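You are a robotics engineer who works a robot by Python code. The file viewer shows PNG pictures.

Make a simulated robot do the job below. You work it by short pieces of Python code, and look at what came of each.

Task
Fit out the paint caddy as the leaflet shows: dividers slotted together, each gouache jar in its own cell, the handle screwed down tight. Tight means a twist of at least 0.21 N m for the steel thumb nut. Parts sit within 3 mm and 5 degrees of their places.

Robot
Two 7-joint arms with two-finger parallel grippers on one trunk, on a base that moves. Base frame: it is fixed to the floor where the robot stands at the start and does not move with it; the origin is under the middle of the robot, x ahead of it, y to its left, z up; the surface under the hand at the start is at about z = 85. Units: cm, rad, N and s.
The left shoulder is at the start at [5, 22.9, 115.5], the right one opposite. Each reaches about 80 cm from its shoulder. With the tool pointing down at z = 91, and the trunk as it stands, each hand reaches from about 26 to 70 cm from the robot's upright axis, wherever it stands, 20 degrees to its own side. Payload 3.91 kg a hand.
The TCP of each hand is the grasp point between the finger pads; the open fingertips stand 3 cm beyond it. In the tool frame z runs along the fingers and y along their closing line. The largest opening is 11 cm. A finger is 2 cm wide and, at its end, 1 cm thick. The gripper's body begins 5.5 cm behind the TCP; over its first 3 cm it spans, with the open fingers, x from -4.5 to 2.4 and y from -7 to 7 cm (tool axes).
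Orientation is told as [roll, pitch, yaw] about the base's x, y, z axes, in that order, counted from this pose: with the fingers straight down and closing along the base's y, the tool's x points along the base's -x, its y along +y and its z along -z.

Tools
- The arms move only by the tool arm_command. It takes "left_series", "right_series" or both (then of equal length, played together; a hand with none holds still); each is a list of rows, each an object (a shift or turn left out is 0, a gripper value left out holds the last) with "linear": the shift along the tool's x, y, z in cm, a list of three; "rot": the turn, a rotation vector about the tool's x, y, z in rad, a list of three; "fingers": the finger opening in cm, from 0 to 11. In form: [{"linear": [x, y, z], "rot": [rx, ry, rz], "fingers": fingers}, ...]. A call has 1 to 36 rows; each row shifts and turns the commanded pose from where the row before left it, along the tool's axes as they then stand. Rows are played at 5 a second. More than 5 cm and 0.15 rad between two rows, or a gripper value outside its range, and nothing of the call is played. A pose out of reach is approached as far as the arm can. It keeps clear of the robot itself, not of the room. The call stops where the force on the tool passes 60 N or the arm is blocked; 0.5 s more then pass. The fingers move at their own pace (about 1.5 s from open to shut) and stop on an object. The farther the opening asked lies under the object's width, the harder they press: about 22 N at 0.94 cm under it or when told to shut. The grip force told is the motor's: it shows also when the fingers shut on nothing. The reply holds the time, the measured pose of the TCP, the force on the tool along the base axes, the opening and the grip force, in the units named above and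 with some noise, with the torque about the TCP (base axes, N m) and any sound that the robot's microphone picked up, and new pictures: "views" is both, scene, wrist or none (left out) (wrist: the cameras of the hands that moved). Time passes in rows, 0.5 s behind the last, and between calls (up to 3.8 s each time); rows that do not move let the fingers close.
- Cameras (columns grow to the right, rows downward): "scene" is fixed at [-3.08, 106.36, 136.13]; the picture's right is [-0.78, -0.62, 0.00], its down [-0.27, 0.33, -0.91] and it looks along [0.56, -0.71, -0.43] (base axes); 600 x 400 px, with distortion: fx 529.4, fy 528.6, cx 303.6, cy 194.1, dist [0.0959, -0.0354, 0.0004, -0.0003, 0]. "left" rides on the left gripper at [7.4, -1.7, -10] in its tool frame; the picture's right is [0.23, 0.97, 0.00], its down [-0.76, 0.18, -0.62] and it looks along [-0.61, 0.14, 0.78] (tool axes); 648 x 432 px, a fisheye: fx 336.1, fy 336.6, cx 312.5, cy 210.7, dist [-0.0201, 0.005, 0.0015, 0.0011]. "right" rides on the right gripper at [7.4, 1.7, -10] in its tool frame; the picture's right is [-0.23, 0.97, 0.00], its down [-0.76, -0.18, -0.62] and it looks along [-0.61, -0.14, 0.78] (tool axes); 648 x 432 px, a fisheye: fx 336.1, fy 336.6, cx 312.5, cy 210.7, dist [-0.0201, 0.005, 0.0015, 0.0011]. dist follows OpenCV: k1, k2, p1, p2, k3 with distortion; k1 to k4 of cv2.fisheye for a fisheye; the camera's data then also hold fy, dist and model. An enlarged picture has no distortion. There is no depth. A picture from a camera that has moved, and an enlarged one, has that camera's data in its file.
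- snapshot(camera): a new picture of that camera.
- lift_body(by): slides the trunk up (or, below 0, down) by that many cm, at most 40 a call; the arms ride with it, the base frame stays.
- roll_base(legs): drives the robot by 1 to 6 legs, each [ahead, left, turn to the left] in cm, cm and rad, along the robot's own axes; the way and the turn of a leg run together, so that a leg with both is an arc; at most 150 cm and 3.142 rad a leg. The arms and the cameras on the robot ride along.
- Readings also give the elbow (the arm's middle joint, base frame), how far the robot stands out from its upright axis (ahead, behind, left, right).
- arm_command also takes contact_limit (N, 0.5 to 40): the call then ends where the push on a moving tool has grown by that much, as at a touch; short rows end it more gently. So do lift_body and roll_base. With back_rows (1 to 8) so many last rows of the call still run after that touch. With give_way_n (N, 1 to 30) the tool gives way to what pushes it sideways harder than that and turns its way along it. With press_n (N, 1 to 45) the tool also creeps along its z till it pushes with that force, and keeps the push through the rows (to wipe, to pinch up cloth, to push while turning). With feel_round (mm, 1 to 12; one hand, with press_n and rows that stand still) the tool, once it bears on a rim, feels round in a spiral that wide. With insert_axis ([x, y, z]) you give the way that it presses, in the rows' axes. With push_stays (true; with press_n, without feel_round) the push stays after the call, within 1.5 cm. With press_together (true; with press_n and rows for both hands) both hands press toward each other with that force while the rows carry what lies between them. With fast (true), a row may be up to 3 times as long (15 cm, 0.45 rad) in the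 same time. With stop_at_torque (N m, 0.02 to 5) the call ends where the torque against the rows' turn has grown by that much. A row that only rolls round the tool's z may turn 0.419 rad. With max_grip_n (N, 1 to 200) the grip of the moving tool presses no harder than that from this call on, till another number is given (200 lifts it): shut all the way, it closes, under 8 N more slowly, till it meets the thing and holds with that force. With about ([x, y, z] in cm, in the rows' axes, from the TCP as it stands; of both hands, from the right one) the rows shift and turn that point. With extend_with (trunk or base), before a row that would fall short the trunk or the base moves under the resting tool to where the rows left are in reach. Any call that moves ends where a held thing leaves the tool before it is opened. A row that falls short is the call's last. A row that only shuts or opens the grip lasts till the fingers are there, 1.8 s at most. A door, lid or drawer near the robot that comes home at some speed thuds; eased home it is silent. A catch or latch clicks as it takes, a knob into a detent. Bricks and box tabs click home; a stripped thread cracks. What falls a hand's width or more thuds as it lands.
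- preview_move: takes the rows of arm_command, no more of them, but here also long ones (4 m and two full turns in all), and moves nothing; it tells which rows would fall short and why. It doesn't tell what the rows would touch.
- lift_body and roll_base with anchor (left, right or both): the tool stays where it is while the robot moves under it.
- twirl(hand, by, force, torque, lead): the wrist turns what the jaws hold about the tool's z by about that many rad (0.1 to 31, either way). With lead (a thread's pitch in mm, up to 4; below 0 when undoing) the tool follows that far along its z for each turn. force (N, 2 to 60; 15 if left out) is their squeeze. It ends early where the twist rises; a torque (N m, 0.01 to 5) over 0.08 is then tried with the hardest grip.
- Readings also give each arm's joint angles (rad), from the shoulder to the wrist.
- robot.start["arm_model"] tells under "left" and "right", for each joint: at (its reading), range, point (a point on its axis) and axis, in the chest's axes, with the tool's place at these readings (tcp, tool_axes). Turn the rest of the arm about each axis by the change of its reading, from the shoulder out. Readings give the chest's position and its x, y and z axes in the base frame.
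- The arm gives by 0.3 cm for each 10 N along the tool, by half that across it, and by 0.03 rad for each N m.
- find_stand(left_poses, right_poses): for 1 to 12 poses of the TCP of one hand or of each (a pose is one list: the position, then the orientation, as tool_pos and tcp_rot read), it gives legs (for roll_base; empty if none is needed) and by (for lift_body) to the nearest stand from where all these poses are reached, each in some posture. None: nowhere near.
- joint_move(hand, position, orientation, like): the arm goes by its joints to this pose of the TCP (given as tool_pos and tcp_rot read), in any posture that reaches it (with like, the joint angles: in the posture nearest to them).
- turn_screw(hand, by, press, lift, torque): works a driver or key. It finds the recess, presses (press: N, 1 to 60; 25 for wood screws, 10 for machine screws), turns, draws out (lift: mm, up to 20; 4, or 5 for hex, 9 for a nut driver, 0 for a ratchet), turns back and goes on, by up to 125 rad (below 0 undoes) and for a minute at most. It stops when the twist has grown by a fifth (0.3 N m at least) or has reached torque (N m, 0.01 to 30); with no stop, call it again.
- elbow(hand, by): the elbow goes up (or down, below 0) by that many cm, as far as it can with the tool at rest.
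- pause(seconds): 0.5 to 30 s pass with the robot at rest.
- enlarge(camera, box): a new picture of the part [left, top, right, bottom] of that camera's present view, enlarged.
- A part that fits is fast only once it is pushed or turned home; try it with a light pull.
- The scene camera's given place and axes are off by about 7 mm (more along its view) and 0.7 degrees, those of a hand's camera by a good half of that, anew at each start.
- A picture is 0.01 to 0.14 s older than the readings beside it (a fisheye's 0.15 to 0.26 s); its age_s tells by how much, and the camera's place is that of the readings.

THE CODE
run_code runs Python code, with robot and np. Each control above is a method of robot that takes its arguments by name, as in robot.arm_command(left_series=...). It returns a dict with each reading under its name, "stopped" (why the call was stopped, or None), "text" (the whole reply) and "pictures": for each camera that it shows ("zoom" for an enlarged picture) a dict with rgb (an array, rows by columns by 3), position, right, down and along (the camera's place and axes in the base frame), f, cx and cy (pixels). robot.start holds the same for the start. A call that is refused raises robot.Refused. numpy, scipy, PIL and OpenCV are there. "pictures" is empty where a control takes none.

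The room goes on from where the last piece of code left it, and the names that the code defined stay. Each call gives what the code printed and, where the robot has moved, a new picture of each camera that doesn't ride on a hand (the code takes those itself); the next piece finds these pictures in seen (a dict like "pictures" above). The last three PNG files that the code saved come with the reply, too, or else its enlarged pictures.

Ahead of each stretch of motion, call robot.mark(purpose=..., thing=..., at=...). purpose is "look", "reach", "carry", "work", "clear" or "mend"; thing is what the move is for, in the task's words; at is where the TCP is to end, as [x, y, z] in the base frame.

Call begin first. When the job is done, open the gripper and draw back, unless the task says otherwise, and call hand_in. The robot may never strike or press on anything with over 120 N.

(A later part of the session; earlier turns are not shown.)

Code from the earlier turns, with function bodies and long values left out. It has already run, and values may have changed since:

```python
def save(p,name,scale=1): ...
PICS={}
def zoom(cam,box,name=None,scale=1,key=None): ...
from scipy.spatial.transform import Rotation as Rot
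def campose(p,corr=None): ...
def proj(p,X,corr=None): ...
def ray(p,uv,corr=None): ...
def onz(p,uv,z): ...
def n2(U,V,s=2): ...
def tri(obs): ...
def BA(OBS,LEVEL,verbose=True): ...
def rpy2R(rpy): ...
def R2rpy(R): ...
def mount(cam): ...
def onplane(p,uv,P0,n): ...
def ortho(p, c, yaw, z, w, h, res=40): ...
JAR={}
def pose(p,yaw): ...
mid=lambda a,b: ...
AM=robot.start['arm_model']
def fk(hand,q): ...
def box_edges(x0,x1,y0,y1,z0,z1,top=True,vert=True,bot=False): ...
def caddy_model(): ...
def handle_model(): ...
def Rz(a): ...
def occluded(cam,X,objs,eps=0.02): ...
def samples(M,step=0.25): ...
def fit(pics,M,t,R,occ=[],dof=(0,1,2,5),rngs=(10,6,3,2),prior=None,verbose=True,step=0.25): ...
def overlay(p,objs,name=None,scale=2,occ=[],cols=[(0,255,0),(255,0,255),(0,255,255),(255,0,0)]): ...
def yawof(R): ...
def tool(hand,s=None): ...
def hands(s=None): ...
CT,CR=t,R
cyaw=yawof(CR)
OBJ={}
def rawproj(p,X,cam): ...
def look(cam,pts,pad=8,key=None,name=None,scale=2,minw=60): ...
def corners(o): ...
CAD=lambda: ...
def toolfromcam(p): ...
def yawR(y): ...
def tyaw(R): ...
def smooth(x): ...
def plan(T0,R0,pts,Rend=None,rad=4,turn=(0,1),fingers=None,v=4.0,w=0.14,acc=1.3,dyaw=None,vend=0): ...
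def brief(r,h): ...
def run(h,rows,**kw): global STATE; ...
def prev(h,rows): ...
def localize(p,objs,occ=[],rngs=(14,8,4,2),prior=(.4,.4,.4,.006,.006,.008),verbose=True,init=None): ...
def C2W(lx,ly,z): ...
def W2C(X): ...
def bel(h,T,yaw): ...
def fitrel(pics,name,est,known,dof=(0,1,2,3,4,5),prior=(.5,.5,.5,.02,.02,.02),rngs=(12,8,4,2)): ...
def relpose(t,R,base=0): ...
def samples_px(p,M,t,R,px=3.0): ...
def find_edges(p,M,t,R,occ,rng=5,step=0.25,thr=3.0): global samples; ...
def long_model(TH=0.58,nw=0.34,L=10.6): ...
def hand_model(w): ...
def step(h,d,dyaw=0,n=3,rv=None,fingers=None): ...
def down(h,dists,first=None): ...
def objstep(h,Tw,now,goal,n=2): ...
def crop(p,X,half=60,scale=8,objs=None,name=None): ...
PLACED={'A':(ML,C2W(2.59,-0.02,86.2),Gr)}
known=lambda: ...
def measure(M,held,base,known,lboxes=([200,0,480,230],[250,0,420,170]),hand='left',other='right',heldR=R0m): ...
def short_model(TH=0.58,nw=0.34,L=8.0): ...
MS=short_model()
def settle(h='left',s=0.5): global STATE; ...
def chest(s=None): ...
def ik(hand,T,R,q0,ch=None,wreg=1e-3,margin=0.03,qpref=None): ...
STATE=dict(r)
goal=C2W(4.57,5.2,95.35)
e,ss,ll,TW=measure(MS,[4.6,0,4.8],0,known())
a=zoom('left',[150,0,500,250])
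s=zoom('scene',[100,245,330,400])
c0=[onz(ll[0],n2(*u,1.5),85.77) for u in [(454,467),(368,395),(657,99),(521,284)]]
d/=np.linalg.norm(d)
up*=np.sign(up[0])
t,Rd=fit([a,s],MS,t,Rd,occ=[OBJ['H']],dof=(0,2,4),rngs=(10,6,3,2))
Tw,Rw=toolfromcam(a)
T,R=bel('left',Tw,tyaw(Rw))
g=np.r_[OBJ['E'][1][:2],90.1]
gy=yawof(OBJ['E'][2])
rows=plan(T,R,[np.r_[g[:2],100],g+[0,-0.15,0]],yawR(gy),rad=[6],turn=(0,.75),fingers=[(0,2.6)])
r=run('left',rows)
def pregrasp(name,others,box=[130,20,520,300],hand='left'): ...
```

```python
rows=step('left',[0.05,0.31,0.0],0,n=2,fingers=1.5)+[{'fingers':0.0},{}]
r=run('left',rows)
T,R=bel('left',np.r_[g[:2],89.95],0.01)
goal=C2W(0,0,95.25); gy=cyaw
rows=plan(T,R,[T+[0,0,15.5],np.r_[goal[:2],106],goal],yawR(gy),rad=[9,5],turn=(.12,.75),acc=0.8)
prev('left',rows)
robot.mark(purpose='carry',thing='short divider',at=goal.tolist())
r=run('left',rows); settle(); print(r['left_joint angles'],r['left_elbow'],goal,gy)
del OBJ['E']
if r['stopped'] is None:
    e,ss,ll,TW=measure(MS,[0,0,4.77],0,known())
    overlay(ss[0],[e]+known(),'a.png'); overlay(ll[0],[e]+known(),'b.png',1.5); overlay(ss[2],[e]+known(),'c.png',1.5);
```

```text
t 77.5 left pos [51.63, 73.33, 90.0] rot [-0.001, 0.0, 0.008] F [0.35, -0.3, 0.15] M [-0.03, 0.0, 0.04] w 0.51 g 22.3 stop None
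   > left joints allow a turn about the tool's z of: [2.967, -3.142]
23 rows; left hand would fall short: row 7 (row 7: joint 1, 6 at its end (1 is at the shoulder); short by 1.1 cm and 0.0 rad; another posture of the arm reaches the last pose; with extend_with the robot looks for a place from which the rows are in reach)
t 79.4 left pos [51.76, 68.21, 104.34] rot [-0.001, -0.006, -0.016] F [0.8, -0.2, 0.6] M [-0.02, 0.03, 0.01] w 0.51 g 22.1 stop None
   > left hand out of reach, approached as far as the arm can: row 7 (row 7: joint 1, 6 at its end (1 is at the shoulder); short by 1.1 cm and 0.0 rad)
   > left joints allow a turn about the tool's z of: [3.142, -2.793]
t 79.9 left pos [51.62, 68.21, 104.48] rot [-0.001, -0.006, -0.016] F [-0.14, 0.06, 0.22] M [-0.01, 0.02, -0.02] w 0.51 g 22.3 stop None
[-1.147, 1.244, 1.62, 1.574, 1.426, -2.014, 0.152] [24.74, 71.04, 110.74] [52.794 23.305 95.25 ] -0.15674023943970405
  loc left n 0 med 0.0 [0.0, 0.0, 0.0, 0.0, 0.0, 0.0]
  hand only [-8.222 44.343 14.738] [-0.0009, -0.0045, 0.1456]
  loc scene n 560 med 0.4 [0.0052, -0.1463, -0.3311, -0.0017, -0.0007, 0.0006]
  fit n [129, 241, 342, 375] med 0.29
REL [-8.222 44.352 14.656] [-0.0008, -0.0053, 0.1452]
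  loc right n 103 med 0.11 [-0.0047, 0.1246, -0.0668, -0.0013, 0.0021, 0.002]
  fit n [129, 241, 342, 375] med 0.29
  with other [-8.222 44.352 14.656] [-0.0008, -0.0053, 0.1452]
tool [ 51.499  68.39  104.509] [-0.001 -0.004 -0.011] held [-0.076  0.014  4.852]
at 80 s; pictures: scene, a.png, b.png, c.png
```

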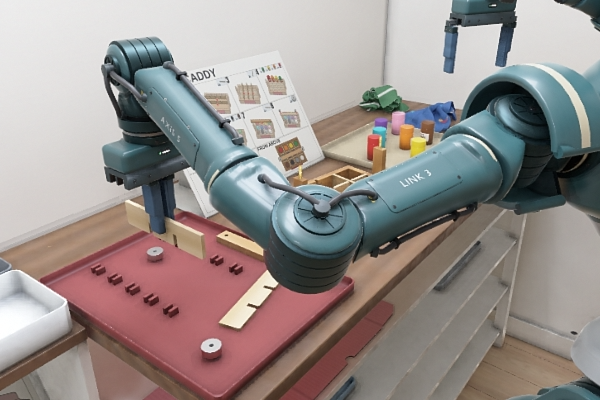

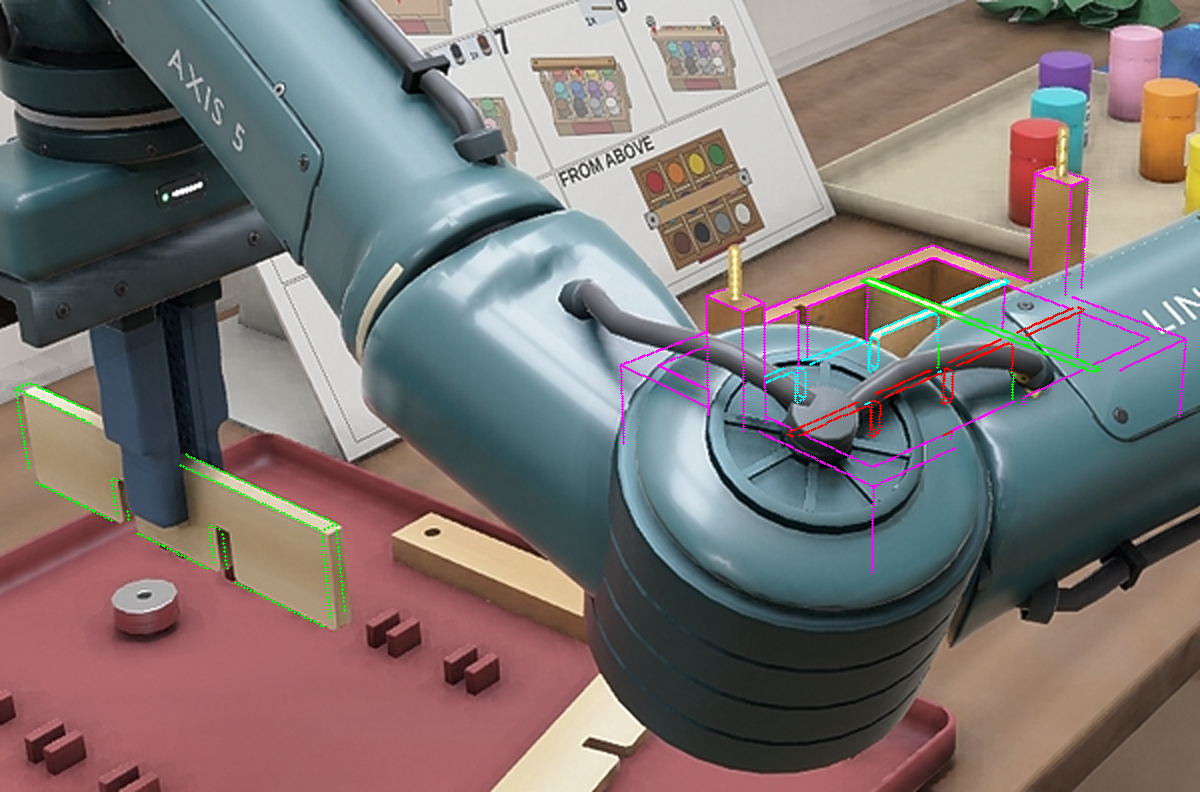

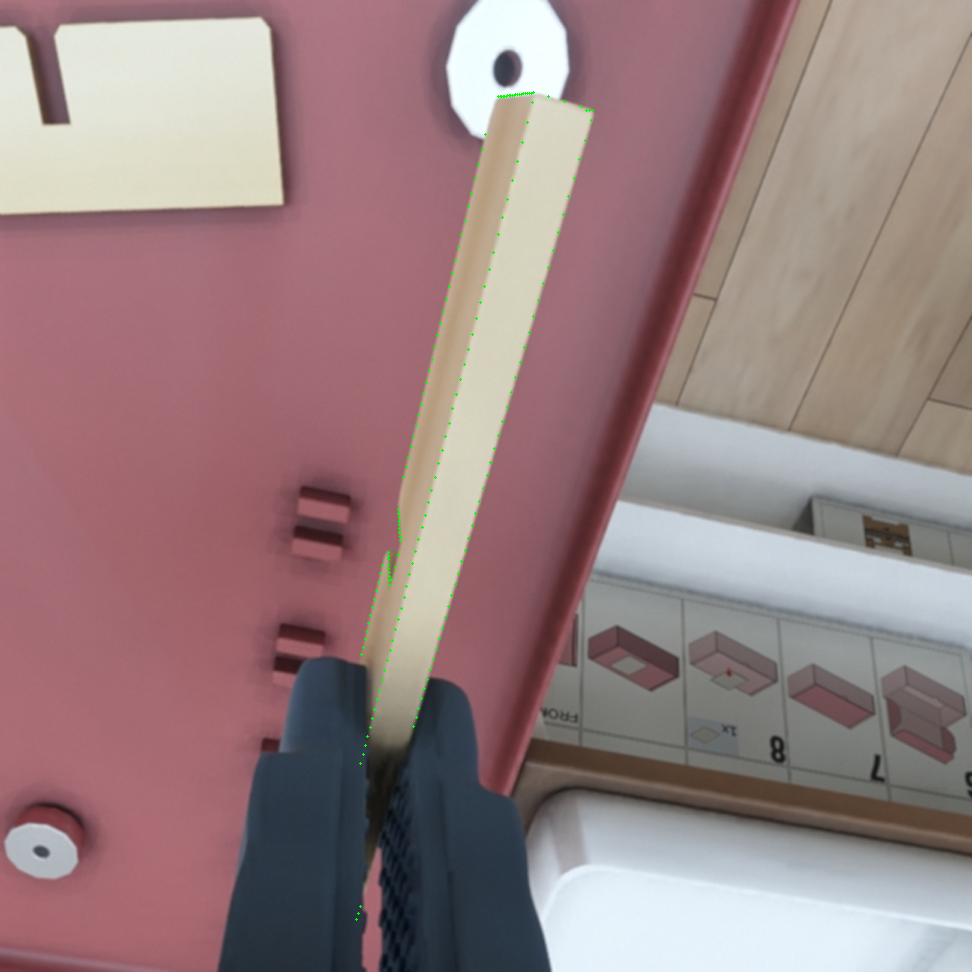

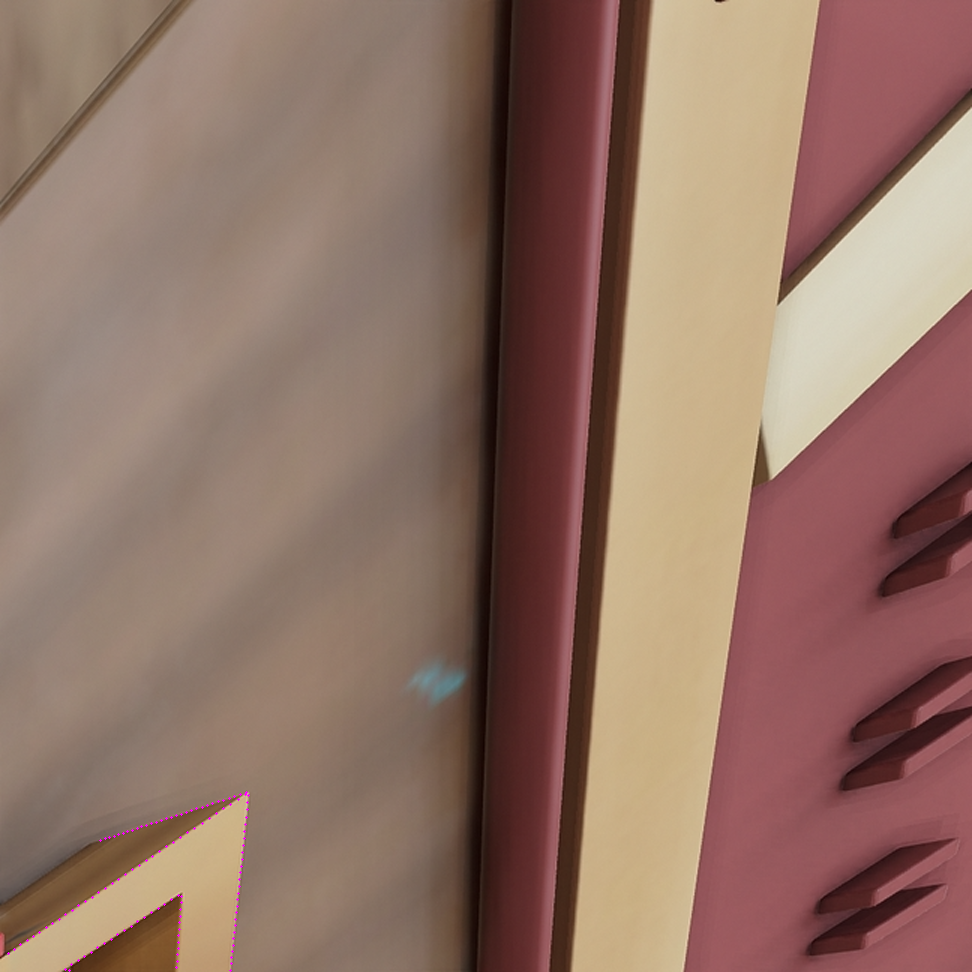

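```python
def go(h,rows,purpose,thing,at,**kw):
    t=robot.preview_move(**{h+'_series':rows})['text']
    if 'every row is in reach' not in t: raise RuntimeError(t)
    robot.mark(purpose=purpose,thing=thing,at=[round(float(v),1) for v in at])
    r=run(h,rows,**kw)
    if 'out of reach' in r['text'] or (r['stopped'] and 'contact_limit' not in kw): raise RuntimeError('stopped')
    return r
T,R=bel('left',[51.45,68.45,104.45],-0.011)
goal=C2W(-0.07,0,95.3)
rows=plan(T,R,[[52,55,104.5],np.r_[goal[:2],106.5],goal],yawR(cyaw),rad=[9,5],turn=(0,.75),acc=1.0)
r=go('left',rows,'carry','short divider',goal); settle(); print(r['left_joint angles'],r['left_elbow'],goal)
e,ss,ll,TW=measure(MS,[-0.07,0,4.85],0,known())
overlay(ss[0],[e]+known(),'a.png'); overlay(ll[0],[e]+known(),'b.png',1.5); overlay(ss[2],[e]+known(),'c.png',1.5);
```

```text
t 83.8 left pos [52.93, 22.83, 95.73] rot [-0.002, -0.002, -0.157] F [-0.3, 0.5, -0.1] M [-0.01, 0.01, 0.01] w 0.51 g 22.0 stop None
   > left joints allow a turn about the tool's z of: [4.189, -1.92]
t 84.3 left pos [52.93, 22.84, 95.77] rot [-0.002, -0.002, -0.157] F [-0.02, 0.02, -0.55] M [0.03, -0.01, 0.0] w 0.51 g 22.1 stop None
[-1.021, 2.321, 0.857, 1.791, 1.883, -1.22, 1.152] [43.63, 49.75, 124.38] [52.725 23.316 95.3  ]
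  loc left n 1931 med 0.27 [0.0614, -0.2148, -0.0281, -0.003, 0.001, 0.0009]
  hand only [ 0.095 -0.226  5.92 ] [-0.0039, -0.0011, 0.0044]
  loc scene n 1183 med 0.32 [-0.0281, -0.153, 0.0668, 0.0013, -0.0001, 0.0007]
  fit n [270, 294, 347, 377] med 0.26
REL [ 0.095 -0.233  5.968] [-0.0039, -0.0011, 0.0044]
  loc right n 1302 med 0.19 [-0.1527, 0.1125, 0.0452, -0.0024, 0.0007, 0.0002]
  fit n [270, 293, 248, 347, 377] med 0.27
  with other [ 0.096 -0.233  5.966] [-0.0039, -0.0013, 0.0043]
tool [52.763 23.081 95.771] [-0.004 -0.001 -0.152] held [-0.085  0.011  4.802]
at 84 s; pictures: scene, a.png, b.png, c.png
```

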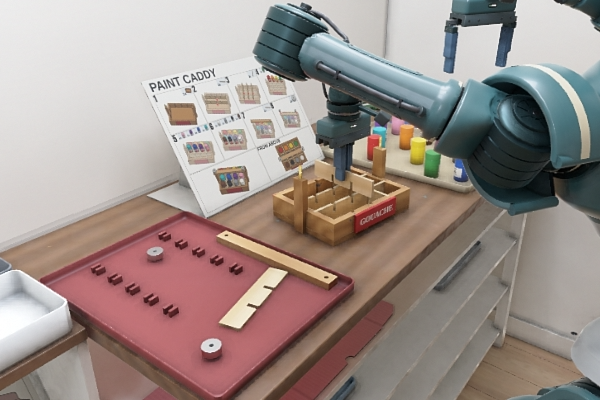

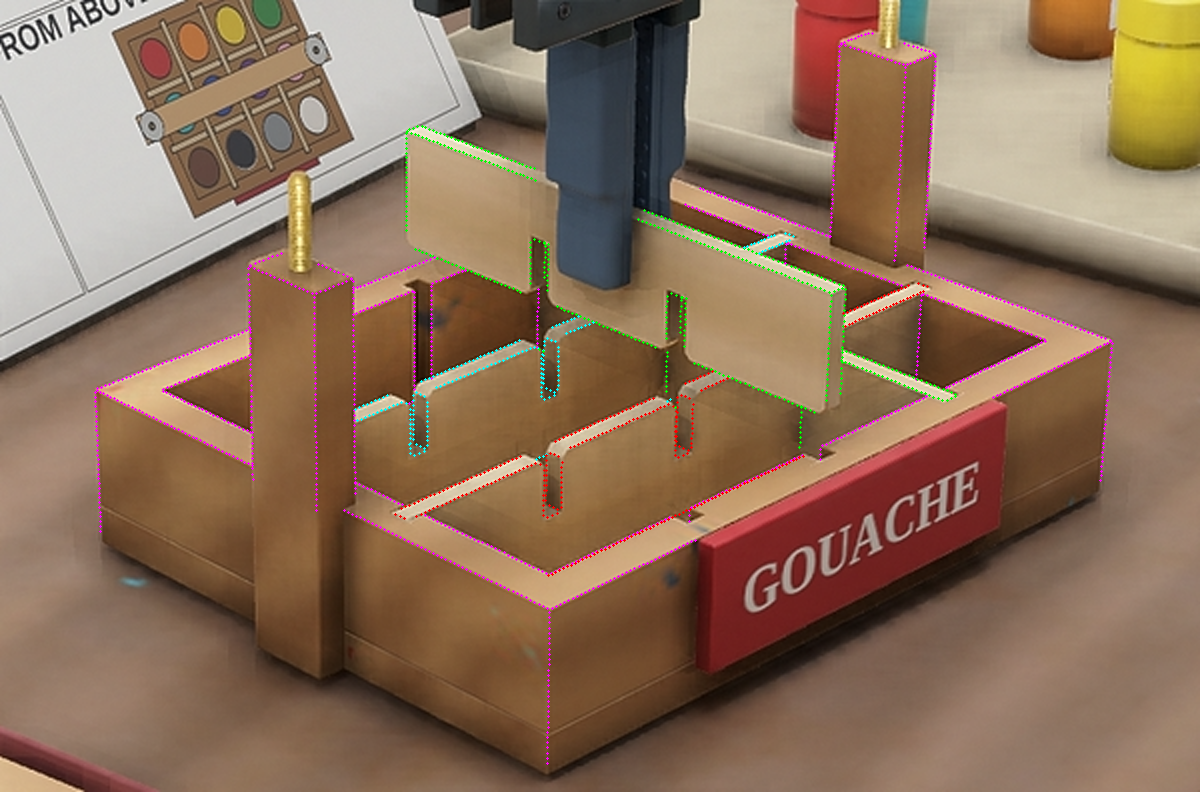

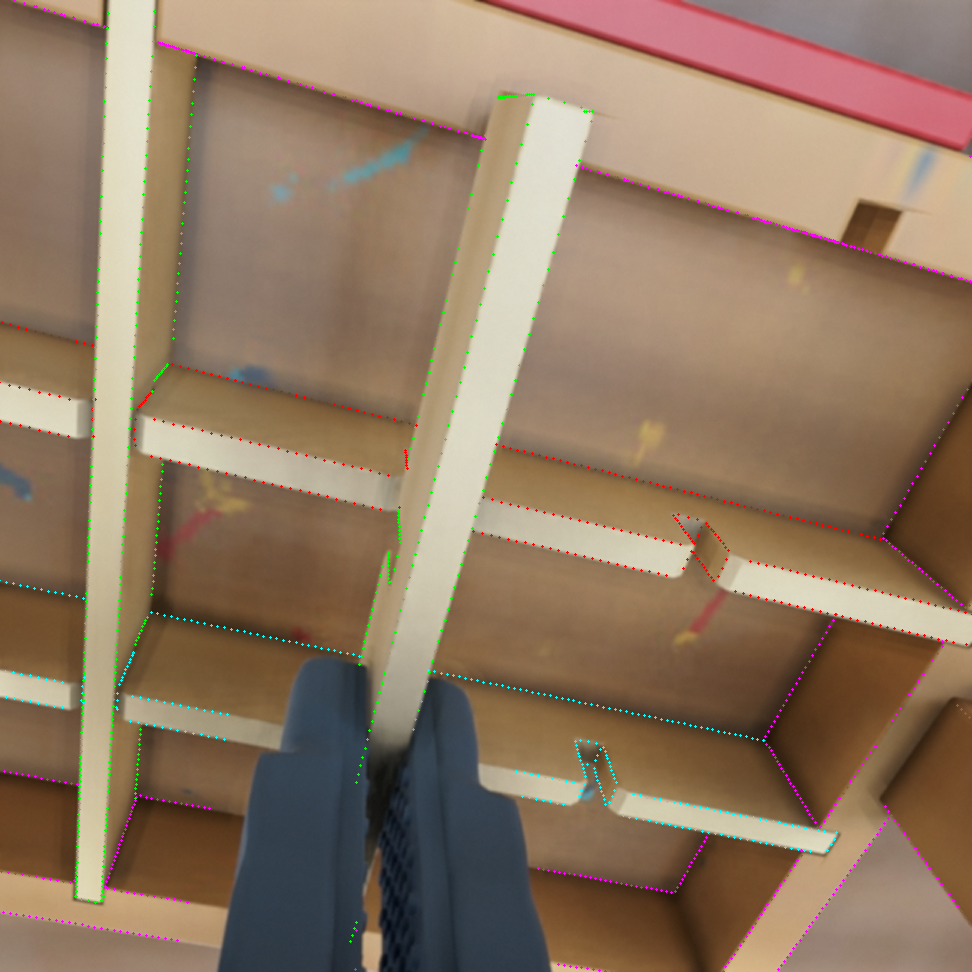

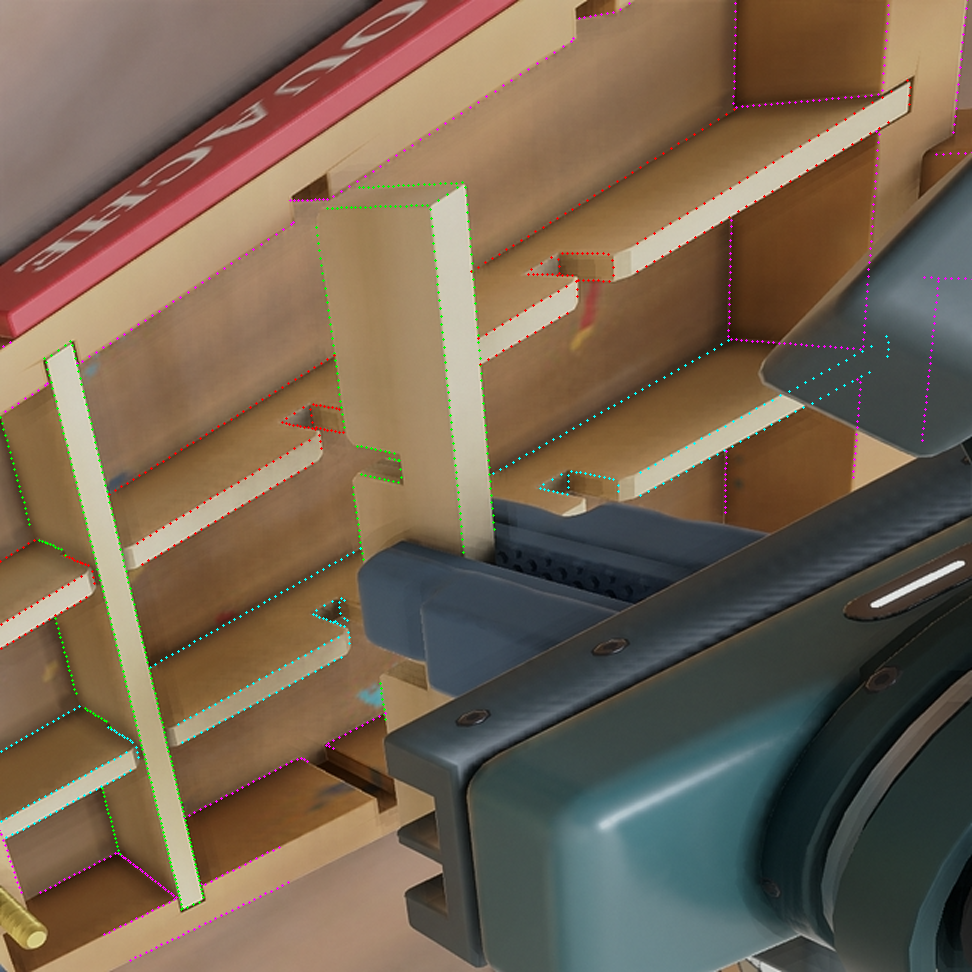

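```python
def keep_roll(e,G):
    rv=Rot.from_matrix(G.T@e[2]).as_rotvec(); return G@Rot.from_rotvec([rv[0],rv[1] if abs(rv[1])<.004 else 0,0]).as_matrix()
r=run('left',objstep('left',TW[0],e[1:],(C2W(0,0,90.02),keep_roll(e,CR)),n=3)); settle()
e,ss,ll,TW=measure(MS,[-0.08,0,4.8],0,known())
crop(ss[2],C2W(-7.7,0,90.3),half=70,scale=4,name='a.png');
```

```text
t 85.2 left pos [52.77, 23.26, 94.67] rot [-0.002, 0.0, -0.166] F [-0.3, 0.3, 0.1] M [0.02, 0.01, 0.02] w 0.51 g 22.4 stop None
   > left joints allow a turn about the tool's z of: [4.189, -1.92]
t 85.7 left pos [52.76, 23.27, 94.68] rot [-0.002, 0.0, -0.166] F [-0.24, -0.25, -0.22] M [0.0, 0.04, 0.02] w 0.51 g 21.9 stop None
  loc left n 1719 med 0.29 [0.0477, -0.0697, -0.0157, -0.0033, 0.0022, 0.002]
  hand only [-0.059  0.076  4.97 ] [-0.0042, -0.0007, -0.0039]
  loc scene n 1203 med 0.32 [-0.0318, -0.1401, 0.097, 0.0014, 0.0002, 0.0007]
  fit n [266, 286, 346, 374] med 0.27
REL [-0.059  0.077  4.953] [-0.0042, -0.0009, -0.0041]
  loc right n 1224 med 0.19 [-0.1512, 0.1133, 0.0723, -0.0026, 0.001, 0.0001]
  fit n [266, 286, 244, 346, 374] med 0.27
  with other [-0.059  0.077  4.952] [-0.0042, -0.0009, -0.0042]
tool [52.661 23.412 94.771] [-0.004 -0.001 -0.161] held [-0.085  0.013  4.817]
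at 86 s; pictures: scene, a.png
```

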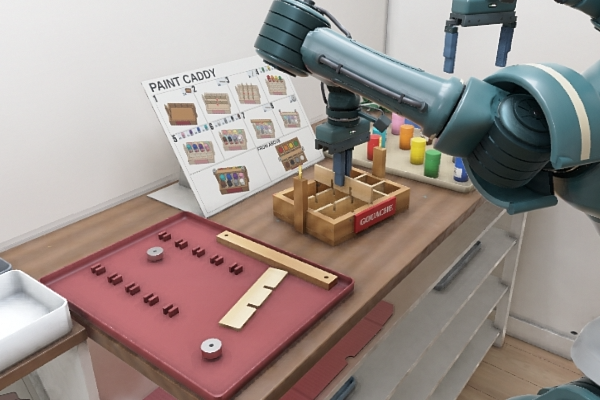

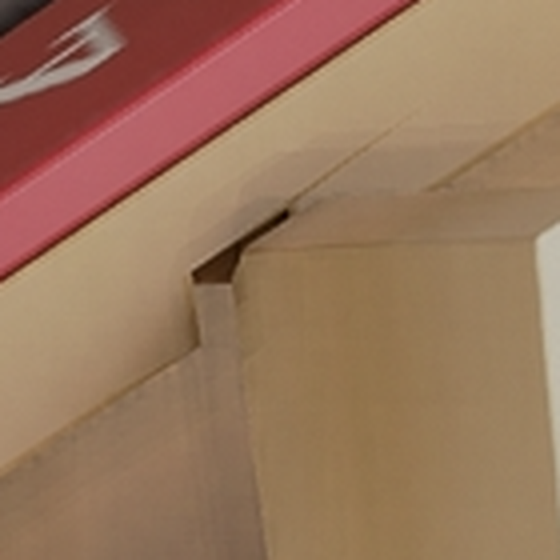

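```python
robot.mark(purpose='work',thing='short divider',at=C2W(-0.08,0,91.0).round(1).tolist())
r=run('left',down('left',[.06,.08,.08,.08,.12,.15,.2],step('left',CR@[0.04,-0.06,-0.04],0.0015,n=2)),contact_limit=3); settle()
e,ss,ll,TW=measure(MS,[-0.08,0,4.8],0,known())
save(ss[1],'a.png',1.5)
```

```text
t 87.5 left pos [53.01, 23.21, 94.53] rot [-0.002, 0.002, -0.166] F [-0.1, -0.9, 0.4] M [0.04, 0.04, 0.0] w 0.51 g 21.9 stop stopped in row 6 (left hand): the force on the tool changed by as much as was asked; the commanded pose now lies on the row's line, as far along as the tool got
   > left joints allow a turn about the tool's z of: [4.189, -1.92]
   > stopped in row 6 (left hand): the force on the tool changed by as much as was asked; the commanded pose now lies on the row's line, as far along as the tool got
t 88.0 left pos [53.02, 23.22, 94.54] rot [-0.002, 0.0, -0.166] F [0.14, 0.17, -0.18] M [0.01, -0.01, -0.01] w 0.51 g 21.3 stop None
  loc left n 1891 med 0.3 [-0.0484, -0.0209, -0.0742, -0.0019, 0.0034, -0.0007]
  hand only [0.016 0.008 4.779] [-0.005, 0.0021, -0.0057]
  loc scene n 1161 med 0.32 [-0.024, -0.1552, 0.0545, 0.0012, -0.0001, 0.0007]
  fit n [259, 278, 350, 378] med 0.26
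REL [0.002 0.01  4.761] [-0.005, 0.0069, -0.0052]
  loc right n 1240 med 0.2 [-0.1607, 0.1144, 0.048, -0.0024, 0.0006, 0.0001]
  fit n [260, 278, 269, 350, 377] med 0.31
  with other [0.009 0.01  4.753] [-0.005, 0.0056, -0.0054]
tool [52.736 23.334 94.58 ] [-0.005  0.002 -0.161] held [-0.074  0.014  4.818]
at 88 s; pictures: scene, a.png
```

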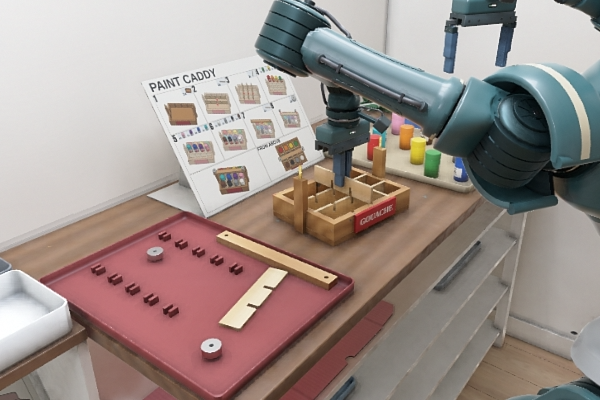

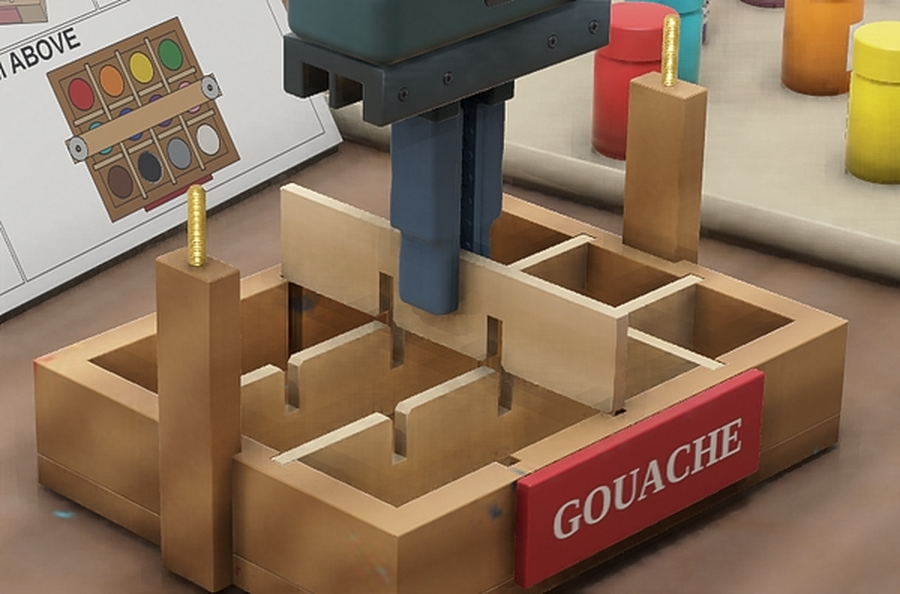

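```python
r=run('left',down('left',[.03,.06,.08,.1,.12,.15,.2],step('left',CR@[0,-0.015,0.03],0.005,n=2)),contact_limit=3); settle()
e,ss,ll,TW=measure(MS,[-0.08,0,4.8],0,known())
save(ss[1],'a.png',1.5)
```

```text
t 89.7 left pos [53.02, 23.18, 94.57] rot [-0.003, -0.008, -0.155] F [0.0, -0.1, -0.5] M [0.0, 0.02, -0.01] w 0.51 g 22.8 stop stopped in row 6 (left hand): the force on the tool changed by as much as was asked; the commanded pose now lies on the row's line, as far along as the tool got
   > left joints allow a turn about the tool's z of: [4.189, -1.92]
   > stopped in row 6 (left hand): the force on the tool changed by as much as was asked; the commanded pose now lies on the row's line, as far along as the tool got
t 90.2 left pos [53.02, 23.18, 94.58] rot [-0.003, -0.008, -0.155] F [0.11, 0.12, 0.02] M [-0.04, 0.03, 0.0] w 0.51 g 21.6 stop None
  loc left n 1913 med 0.32 [0.0803, -0.0531, 0.0352, -0.0016, 0.0047, -0.0013]
  hand only [ 0.053 -0.019  4.822] [-0.0052, -0.0025, 0.0046]
  loc scene n 1159 med 0.32 [-0.0183, -0.1493, 0.0547, 0.0012, -0.0001, 0.0006]
  fit n [256, 275, 351, 378] med 0.29
REL [ 0.035 -0.018  4.802] [-0.0053, 0.0022, 0.0049]
  loc right n 1227 med 0.2 [-0.1564, 0.1187, 0.0538, -0.0025, 0.0007, 0.0001]
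  fit n [257, 276, 267, 351, 378] med 0.33
  with other [ 0.042 -0.019  4.793] [-0.0053, 0.0007, 0.0046]
tool [52.743 23.306 94.623] [-0.005 -0.002 -0.151] held [-0.073  0.014  4.82 ]
at 90 s; pictures: scene, a.png
```

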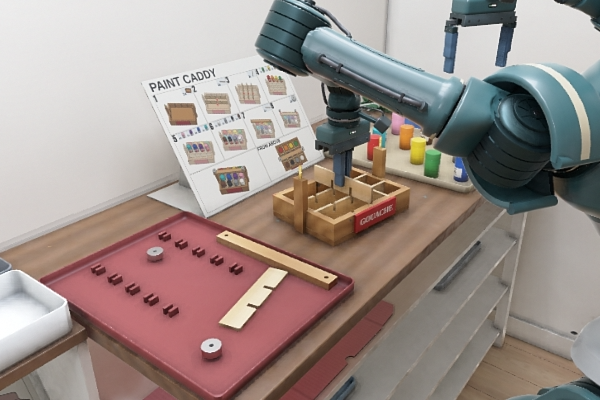

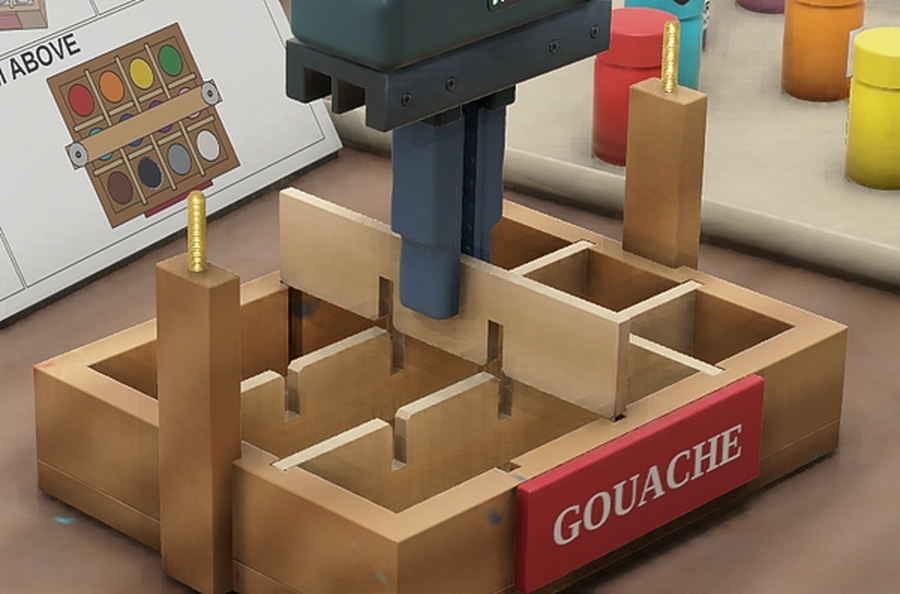

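```python
r=run('left',down('left',[.0,.04,.06,.08,.1,.12,.15,.2],step('left',CR@[-0.02,0.005,0.03],-0.0027,n=1)),contact_limit=3); settle()
e,ss,ll,TW=measure(MS,[-0.08,0,4.8],0,known())
save(ss[1],'a.png',1.5)
```

```text
t 92.3 left pos [52.71, 23.17, 93.82] rot [0.004, 0.0, -0.165] F [0.1, -0.1, -0.2] M [-0.03, 0.0, -0.02] w 0.51 g 22.1 stop None
   > left joints allow a turn about the tool's z of: [4.189, -1.92]
t 92.8 left pos [52.71, 23.17, 93.83] rot [0.006, 0.0, -0.165] F [-0.05, 0.03, -0.36] M [-0.01, -0.01, 0.03] w 0.51 g 21.7 stop None
  loc left n 1836 med 0.32 [0.0541, -0.0739, -0.1025, -0.0016, 0.0058, -0.0004]
  hand only [-0.014 -0.027  4.12 ] [0.0013, 0.0037, -0.0029]
  loc scene n 1177 med 0.32 [-0.0199, -0.1455, 0.0508, 0.0011, -0.0001, 0.0007]
  fit n [250, 270, 339, 374] med 0.3
REL [-0.036 -0.026  4.111] [0.0013, 0.0103, -0.0021]
  loc right n 1180 med 0.17 [-0.1844, 0.1253, 0.0382, -0.0027, -0.0002, 0.0]
  fit n [232, 248, 245, 339, 373] med 0.35
  with other [-0.026 -0.025  4.091] [0.0013, 0.0071, -0.0028]
tool [52.702 23.274 93.922] [ 0.001  0.004 -0.16 ] held [-0.068  0.013  4.81 ]
at 93 s; pictures: scene, a.png
```

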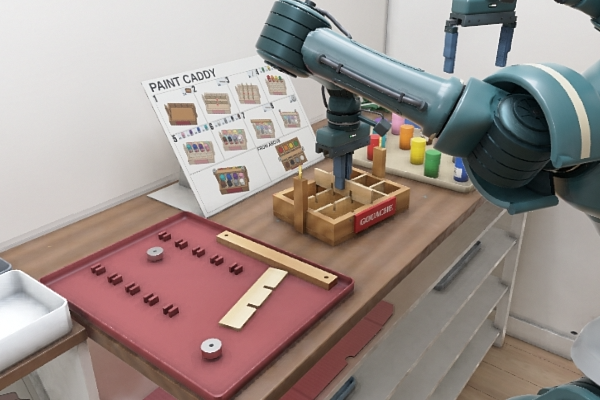

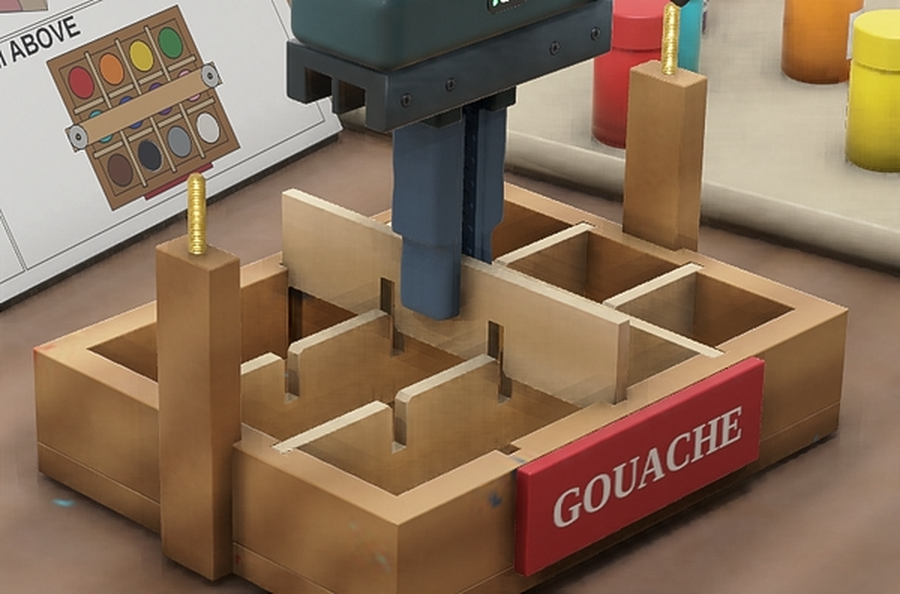

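```python
rows=down('left',[.4,.25,.25,.3,.4,.4,.2,.15,.1,.1,.1,.1,.1],step('left',CR@[0.02,0.01,-0.4],n=1,rv=CR@[0,-0.003,0]))
r=go('left',rows,'work','short divider',C2W(-0.08,0,91.0),contact_limit=7); settle()
e,ss,ll,TW=measure(MS,[-0.08,0,4.8],0,known(),other=None)
save(ss[0],'a.png',2)
```

```text
t 96.4 left pos [52.94, 23.23, 90.89] rot [-0.002, -0.008, -0.162] F [1.0, 0.6, 0.7] M [0.03, 0.04, 0.04] w 0.51 g 22.4 stop stopped in row 14 (left hand): the force on the tool changed by as much as was asked; the commanded pose now lies on the row's line, as far along as the tool got
   > left joints allow a turn about the tool's z of: [4.189, -1.92]
   > stopped in row 14 (left hand): the force on the tool changed by as much as was asked; the commanded pose now lies on the row's line, as far along as the tool got
t 96.9 left pos [52.94, 23.24, 90.89] rot [-0.002, -0.008, -0.162] F [0.07, 0.49, 0.28] M [0.04, -0.01, 0.02] w 0.51 g 21.7 stop None
  loc left n 1175 med 0.34 [0.0845, -0.0744, 0.097, -0.0011, 0.0042, -0.0001]
  hand only [-0.007 -0.045  1.216] [-0.0039, -0.0039, -0.002]
  loc scene n 1209 med 0.31 [-0.0347, -0.1299, 0.0806, 0.0011, 0.0003, 0.0008]
  fit n [122, 133, 304, 328] med 0.11
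REL [-0.026 -0.041  1.19 ] [-0.0039, 0.0014, -0.0012]
tool [52.658 23.286 91.017] [-0.004 -0.004 -0.159] held [-0.086  0.018  4.826]
at 97 s; pictures: scene, a.png
```

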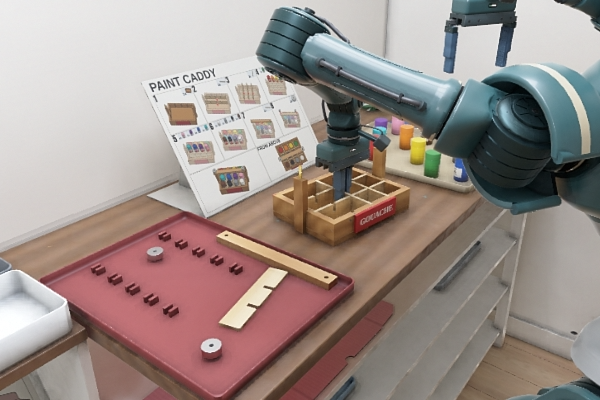

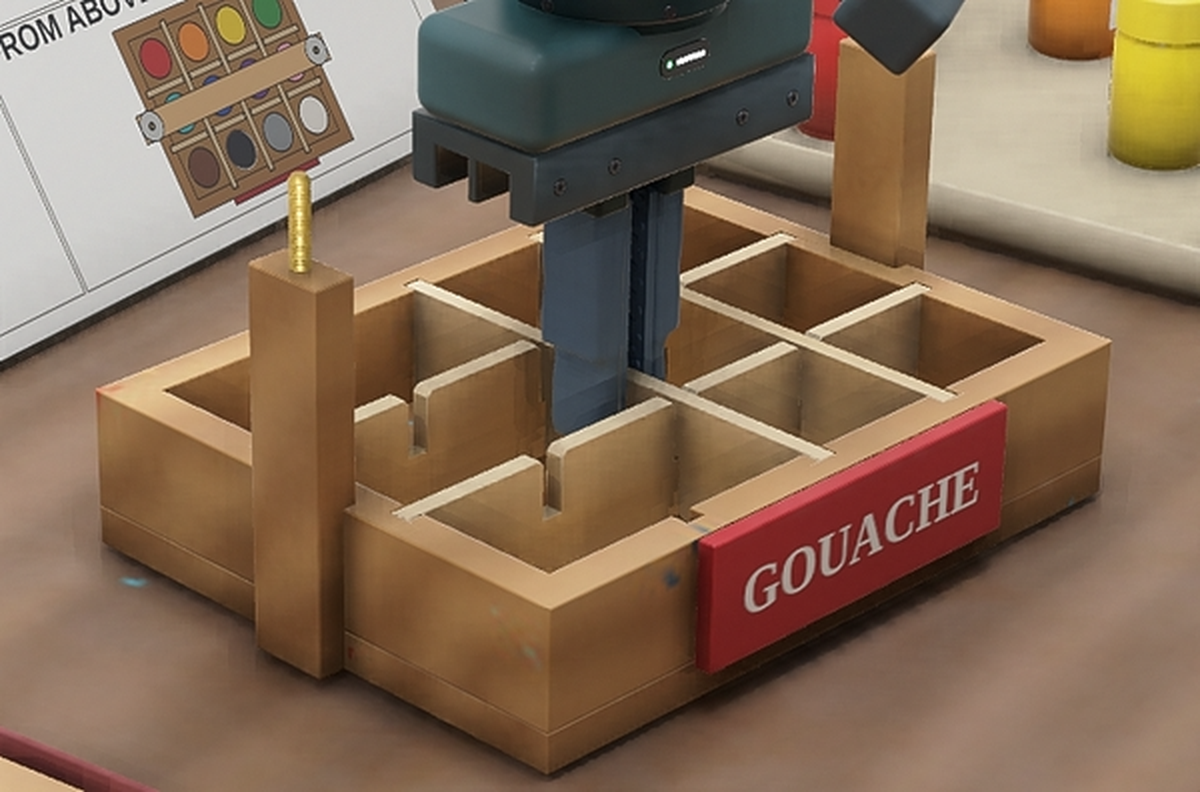

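```python
PLACED['E']=(MS,C2W(-0.02,-0.02,86.2),CR)
def stand(x,y,h,z=114.0): return np.array([x,y,z]),Rz(h).T
def track(hand,poses,q,ch,show=False):
    worst=0; qs=[]; rg=np.array(AM[hand]['range']); mid_=rg.mean(1); els=[]
    for T,R in poses:
        q,err,el=ik(hand,T,R,q,ch,wreg=0.02,qpref=q+0.03*(mid_-q)); worst=max(worst,err); qs.append(q); els.append(el)
    return worst,np.array(qs),np.array(els)
def rowposes(T,R,rows):
    out=[]
    for r_ in rows:
        T=T+R@np.array(r_.get('linear',[0,0,0])); R=R@Rot.from_rotvec(r_.get('rot',[0,0,0])).as_matrix(); out.append((T,R))
    return out
def horiz(a):  # tool pointing along azimuth a, tool y up
    z=np.array([np.cos(a),np.sin(a),0]); y=np.array([0,0,1.]); return np.stack([np.cross(y,z),y,z],1)
tD,RD=OBJ['D'][1:]
gD=np.r_[(tD+2.6*RD[:,0]+1.8*RD[:,2])[:2],88.25]; yD=np.arctan2(RD[1,0],RD[0,0])-np.pi; print(gD,yD)
ch1=chest(); q=np.array(STATE['left_joint angles'])
rows=plan(TW[0],TW[1],[np.r_[TW[0][:2],104],np.r_[gD[:2],100],gD],yawR(yD),rad=[5,6],turn=(.14,.8))
w,qs,els=track('left',rowposes(*TW,rows),q,ch1); print(w,qs[-1],els[-1]); qD=qs[-1]
for al in (-0.6,-0.9,-1.2,-1.5):
  for pr in ([46,4,104],[46,8,108]):
    Th=np.r_[(ch1[0]+ch1[1].T@np.r_[pr[:2],0])[:2],pr[2]]
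    rows=plan(gD,yawR(yD),[gD+[0,0,14],[48,35,110],Th],horiz(al-0.527),rad=[8,8],turn=(.1,1))
    w,qs,els=track('left',rowposes(gD,yawR(yD),rows),qD,ch1); print(al,pr,len(rows),round(w,2),qs[-1],els[-1],els[:,2].min())
qr=np.array(STATE['right_joint angles'])
for st_ in [(0,12,.52),(0,10,.52),(0,14,.45),(0,10,.6)]:
    ch=stand(*st_); out=[]
    for nm,T in list(JAR.items())+[('redcell',C2W(5.2,7.8,0)),('browncell',C2W(-5.2,7.8,0)),('whitecell',C2W(-5.2,-7.8,0))]:
        for z in (92.8,104):
            qq,err,el=ik('right',np.r_[T[:2],z],yawR(0),qr,ch)
            if err>.01 or qq[3]<.6 or qq[3]>2.3: out.append((nm,z,round(err,2),round(qq[3],2)))
    print(st_,out)
```

```text
[45.867 59.101 88.25 ] -1.3331851756816733
3.206084047548885e-05 [-0.892  0.94   1.015  2.029  1.236 -1.754 -0.9  ] [ 18.186  69.807 102.437]
-0.6 [46, 4, 104] 21 4.01 [-1.122  2.536  0.719  2.329 -0.495 -1.112  0.751] [ 45.228  43.138 123.898] 102.1047828695457
-0.6 [46, 8, 108] 21 3.41 [-1.122  2.312  0.829  2.382 -0.462 -0.956  0.612] [ 44.552  49.66  122.207] 102.08488081028642
-0.9 [46, 4, 104] 22 1.16 [-1.122  2.474  0.662  2.206 -0.933 -0.831  1.052] [ 45.21   45.073 123.34 ] 102.09628629755099
-0.9 [46, 8, 108] 21 0.28 [-1.122  2.18   0.826  2.255 -0.967 -0.531  1.005] [ 43.52   53.396 120.87 ] 102.11417064878069
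-1.2 [46, 4, 104] 23 0.0 [ 0.436  0.539 -0.453  2.032  1.584 -0.703 -2.247] [34.818 47.563 90.114] 90.1143030803076
-1.2 [46, 8, 108] 22 0.0 [ 0.448  0.553 -0.281  2.064  1.637 -0.852 -2.187] [35.326 47.998 90.654] 90.65397336104708
-1.5 [46, 4, 104] 24 0.0 [ 0.499  0.361 -0.312  1.808  1.826 -1.143 -2.502] [34.649 42.105 89.123] 89.12294457793374
-1.5 [46, 8, 108] 24 0.0 [ 0.544  0.393 -0.193  1.833  1.865 -1.244 -2.407] [36.018 42.644 90.254] 90.25367838412991
(0, 12, 0.52) [('blue', 92.8, np.float64(0.0), np.float64(2.46)), ('blue', 104, np.float64(0.0), np.float64(2.41)), ('pink', 92.8, np.float64(1.9), np.float64(1.02)), ('pink', 104, np.float64(2.32), np.float64(1.0))]
(0, 10, 0.52) [('blue', 92.8, np.float64(0.0), np.float64(2.47)), ('blue', 104, np.float64(0.0), np.float64(2.41)), ('pink', 92.8, np.float64(0.89), np.float64(1.01)), ('pink', 104, np.float64(1.27), np.float64(0.99))]
(0, 14, 0.45) [('blue', 92.8, np.float64(0.0), np.float64(2.42)), ('blue', 104, np.float64(0.0), np.float64(2.36)), ('pink', 92.8, np.float64(2.98), np.float64(0.98)), ('pink', 104, np.float64(3.44), np.float64(0.97))]
(0, 10, 0.6) [('blue', 92.8, np.float64(0.71), np.float64(2.48)), ('blue', 104, np.float64(0.0), np.float64(2.46)), ('pink', 92.8, np.float64(0.93), np.float64(1.07)), ('pink', 104, np.float64(1.29), np.float64(1.04))]
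at 97 s; pictures: none, as the robot has not moved
```

```python
rng_=np.random.default_rng(0)
ch=stand(0,12,.52)
for k in range(6):
    q0=qr+rng_.normal(0,.4,7); qq,err,el=ik('right',np.r_[JAR['pink'][:2],92.8],yawR(0),q0,ch); print(qq,round(err,2),el)
def segpath(pts,ys):
    out=[]
    for i in range(len(pts)-1):
        n=max(2,int(np.linalg.norm(np.array(pts[i+1])-pts[i])/4))
        for s in np.arange(1,n+1)/n: out.append((np.array(pts[i])*(1-s)+np.array(pts[i+1])*s,yawR(ys[i]*(1-s)+ys[i+1]*s)))
    return out
for st_ in [(0,12,.52),(0,10,.4),(0,8,.52),(2,10,.4),(3,10,.3)]:
    ch=stand(*st_); s0=ch[0]+ch[1].T@[41.7,0,4]
    res=[]
    for nm,T in [('pink',JAR['pink']),('purple',JAR['purple']),('blue',JAR['blue']),('redcell',C2W(5.2,7.8,0))]:
        w,qs,els=track('right',segpath([s0,np.r_[T[:2],106],np.r_[T[:2],92.8]],[st_[2],0,0]),qr,ch); res.append((nm,round(float(w),2),qs[-1].round(2).tolist()))
    print(st_); [print('   ',x) for x in res]
```

```text
[ 1.508  1.408 -1.573  1.023 -1.571  1.494 -2.972] 1.9 [ 36.8   -28.194 113.558]
[ 1.508  1.408 -1.573  1.023 -1.571  1.494 -2.972] 1.9 [ 36.8   -28.194 113.558]
[ 1.508  1.408 -1.573  1.023 -1.571  1.494 -2.972] 1.9 [ 36.8   -28.194 113.558]
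[ 1.508  1.408 -1.573  1.023 -1.571  1.494 -2.972] 1.9 [ 36.8   -28.194 113.558]
[ 1.508  1.408 -1.573  1.023 -1.571  1.494 -2.972] 1.9 [ 36.8   -28.194 113.558]
[ 1.508  1.408 -1.573  1.023 -1.571  1.494 -2.972] 1.9 [ 36.8   -28.194 113.558]
(0, 12, 0.52)
    ('pink', 2.51, [1.51, 1.41, -1.57, 1.02, -1.57, 1.49, -2.97])
    ('purple', 0.0, [1.37, 1.28, -1.37, 1.05, -1.63, 1.56, -2.86])
    ('blue', 0.0, [1.18, 1.79, -1.32, 2.46, -1.62, 1.43, -1.93])
    ('redcell', 0.0, [1.51, 0.3, -1.52, 0.94, -1.64, 1.56, -1.98])
(0, 10, 0.4)
    ('pink', 1.8, [1.52, 1.17, -1.57, 0.92, -1.57, 1.51, -2.97])
    ('purple', 0.0, [1.43, 1.04, -1.39, 0.94, -1.66, 1.58, -2.84])
    ('blue', 0.0, [1.19, 1.47, -1.26, 2.39, -1.65, 1.55, -1.83])
    ('redcell', 0.68, [1.55, -0.28, -2.07, 0.06, -1.08, 1.53, -2.4])
(0, 8, 0.52)
    ('pink', 0.45, [1.65, 1.34, -1.77, 1.0, -1.49, 1.48, -2.97])
    ('purple', 0.0, [1.37, 1.24, -1.36, 1.11, -1.64, 1.57, -2.76])
    ('blue', 0.0, [1.17, 1.61, -1.28, 2.46, -1.64, 1.49, -1.77])
    ('redcell', 0.0, [1.52, 0.12, -1.54, 0.68, -1.63, 1.55, -2.05])
(2, 10, 0.4)
    ('pink', 0.68, [1.5, 1.22, -1.54, 0.99, -1.57, 1.52, -2.97])
    ('purple', 0.0, [1.4, 1.12, -1.37, 1.09, -1.66, 1.58, -2.77])
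    ('blue', 0.0, [1.18, 1.5, -1.26, 2.46, -1.66, 1.54, -1.78])
    ('redcell', 0.0, [1.52, 0.0, -1.54, 0.69, -1.63, 1.55, -2.06])
(3, 10, 0.3)
    ('pink', 0.62, [1.52, 1.07, -1.56, 0.94, -1.57, 1.53, -2.97])
    ('purple', 0.0, [1.43, 0.97, -1.4, 1.04, -1.67, 1.58, -2.78])
    ('blue', 0.0, [1.2, 1.33, -1.27, 2.42, -1.67, 1.6, -1.77])
    ('redcell', 0.15, [1.5, -0.22, -1.45, 0.45, -1.72, 1.57, -2.18])
at 97 s; pictures: none, as the robot has not moved
```

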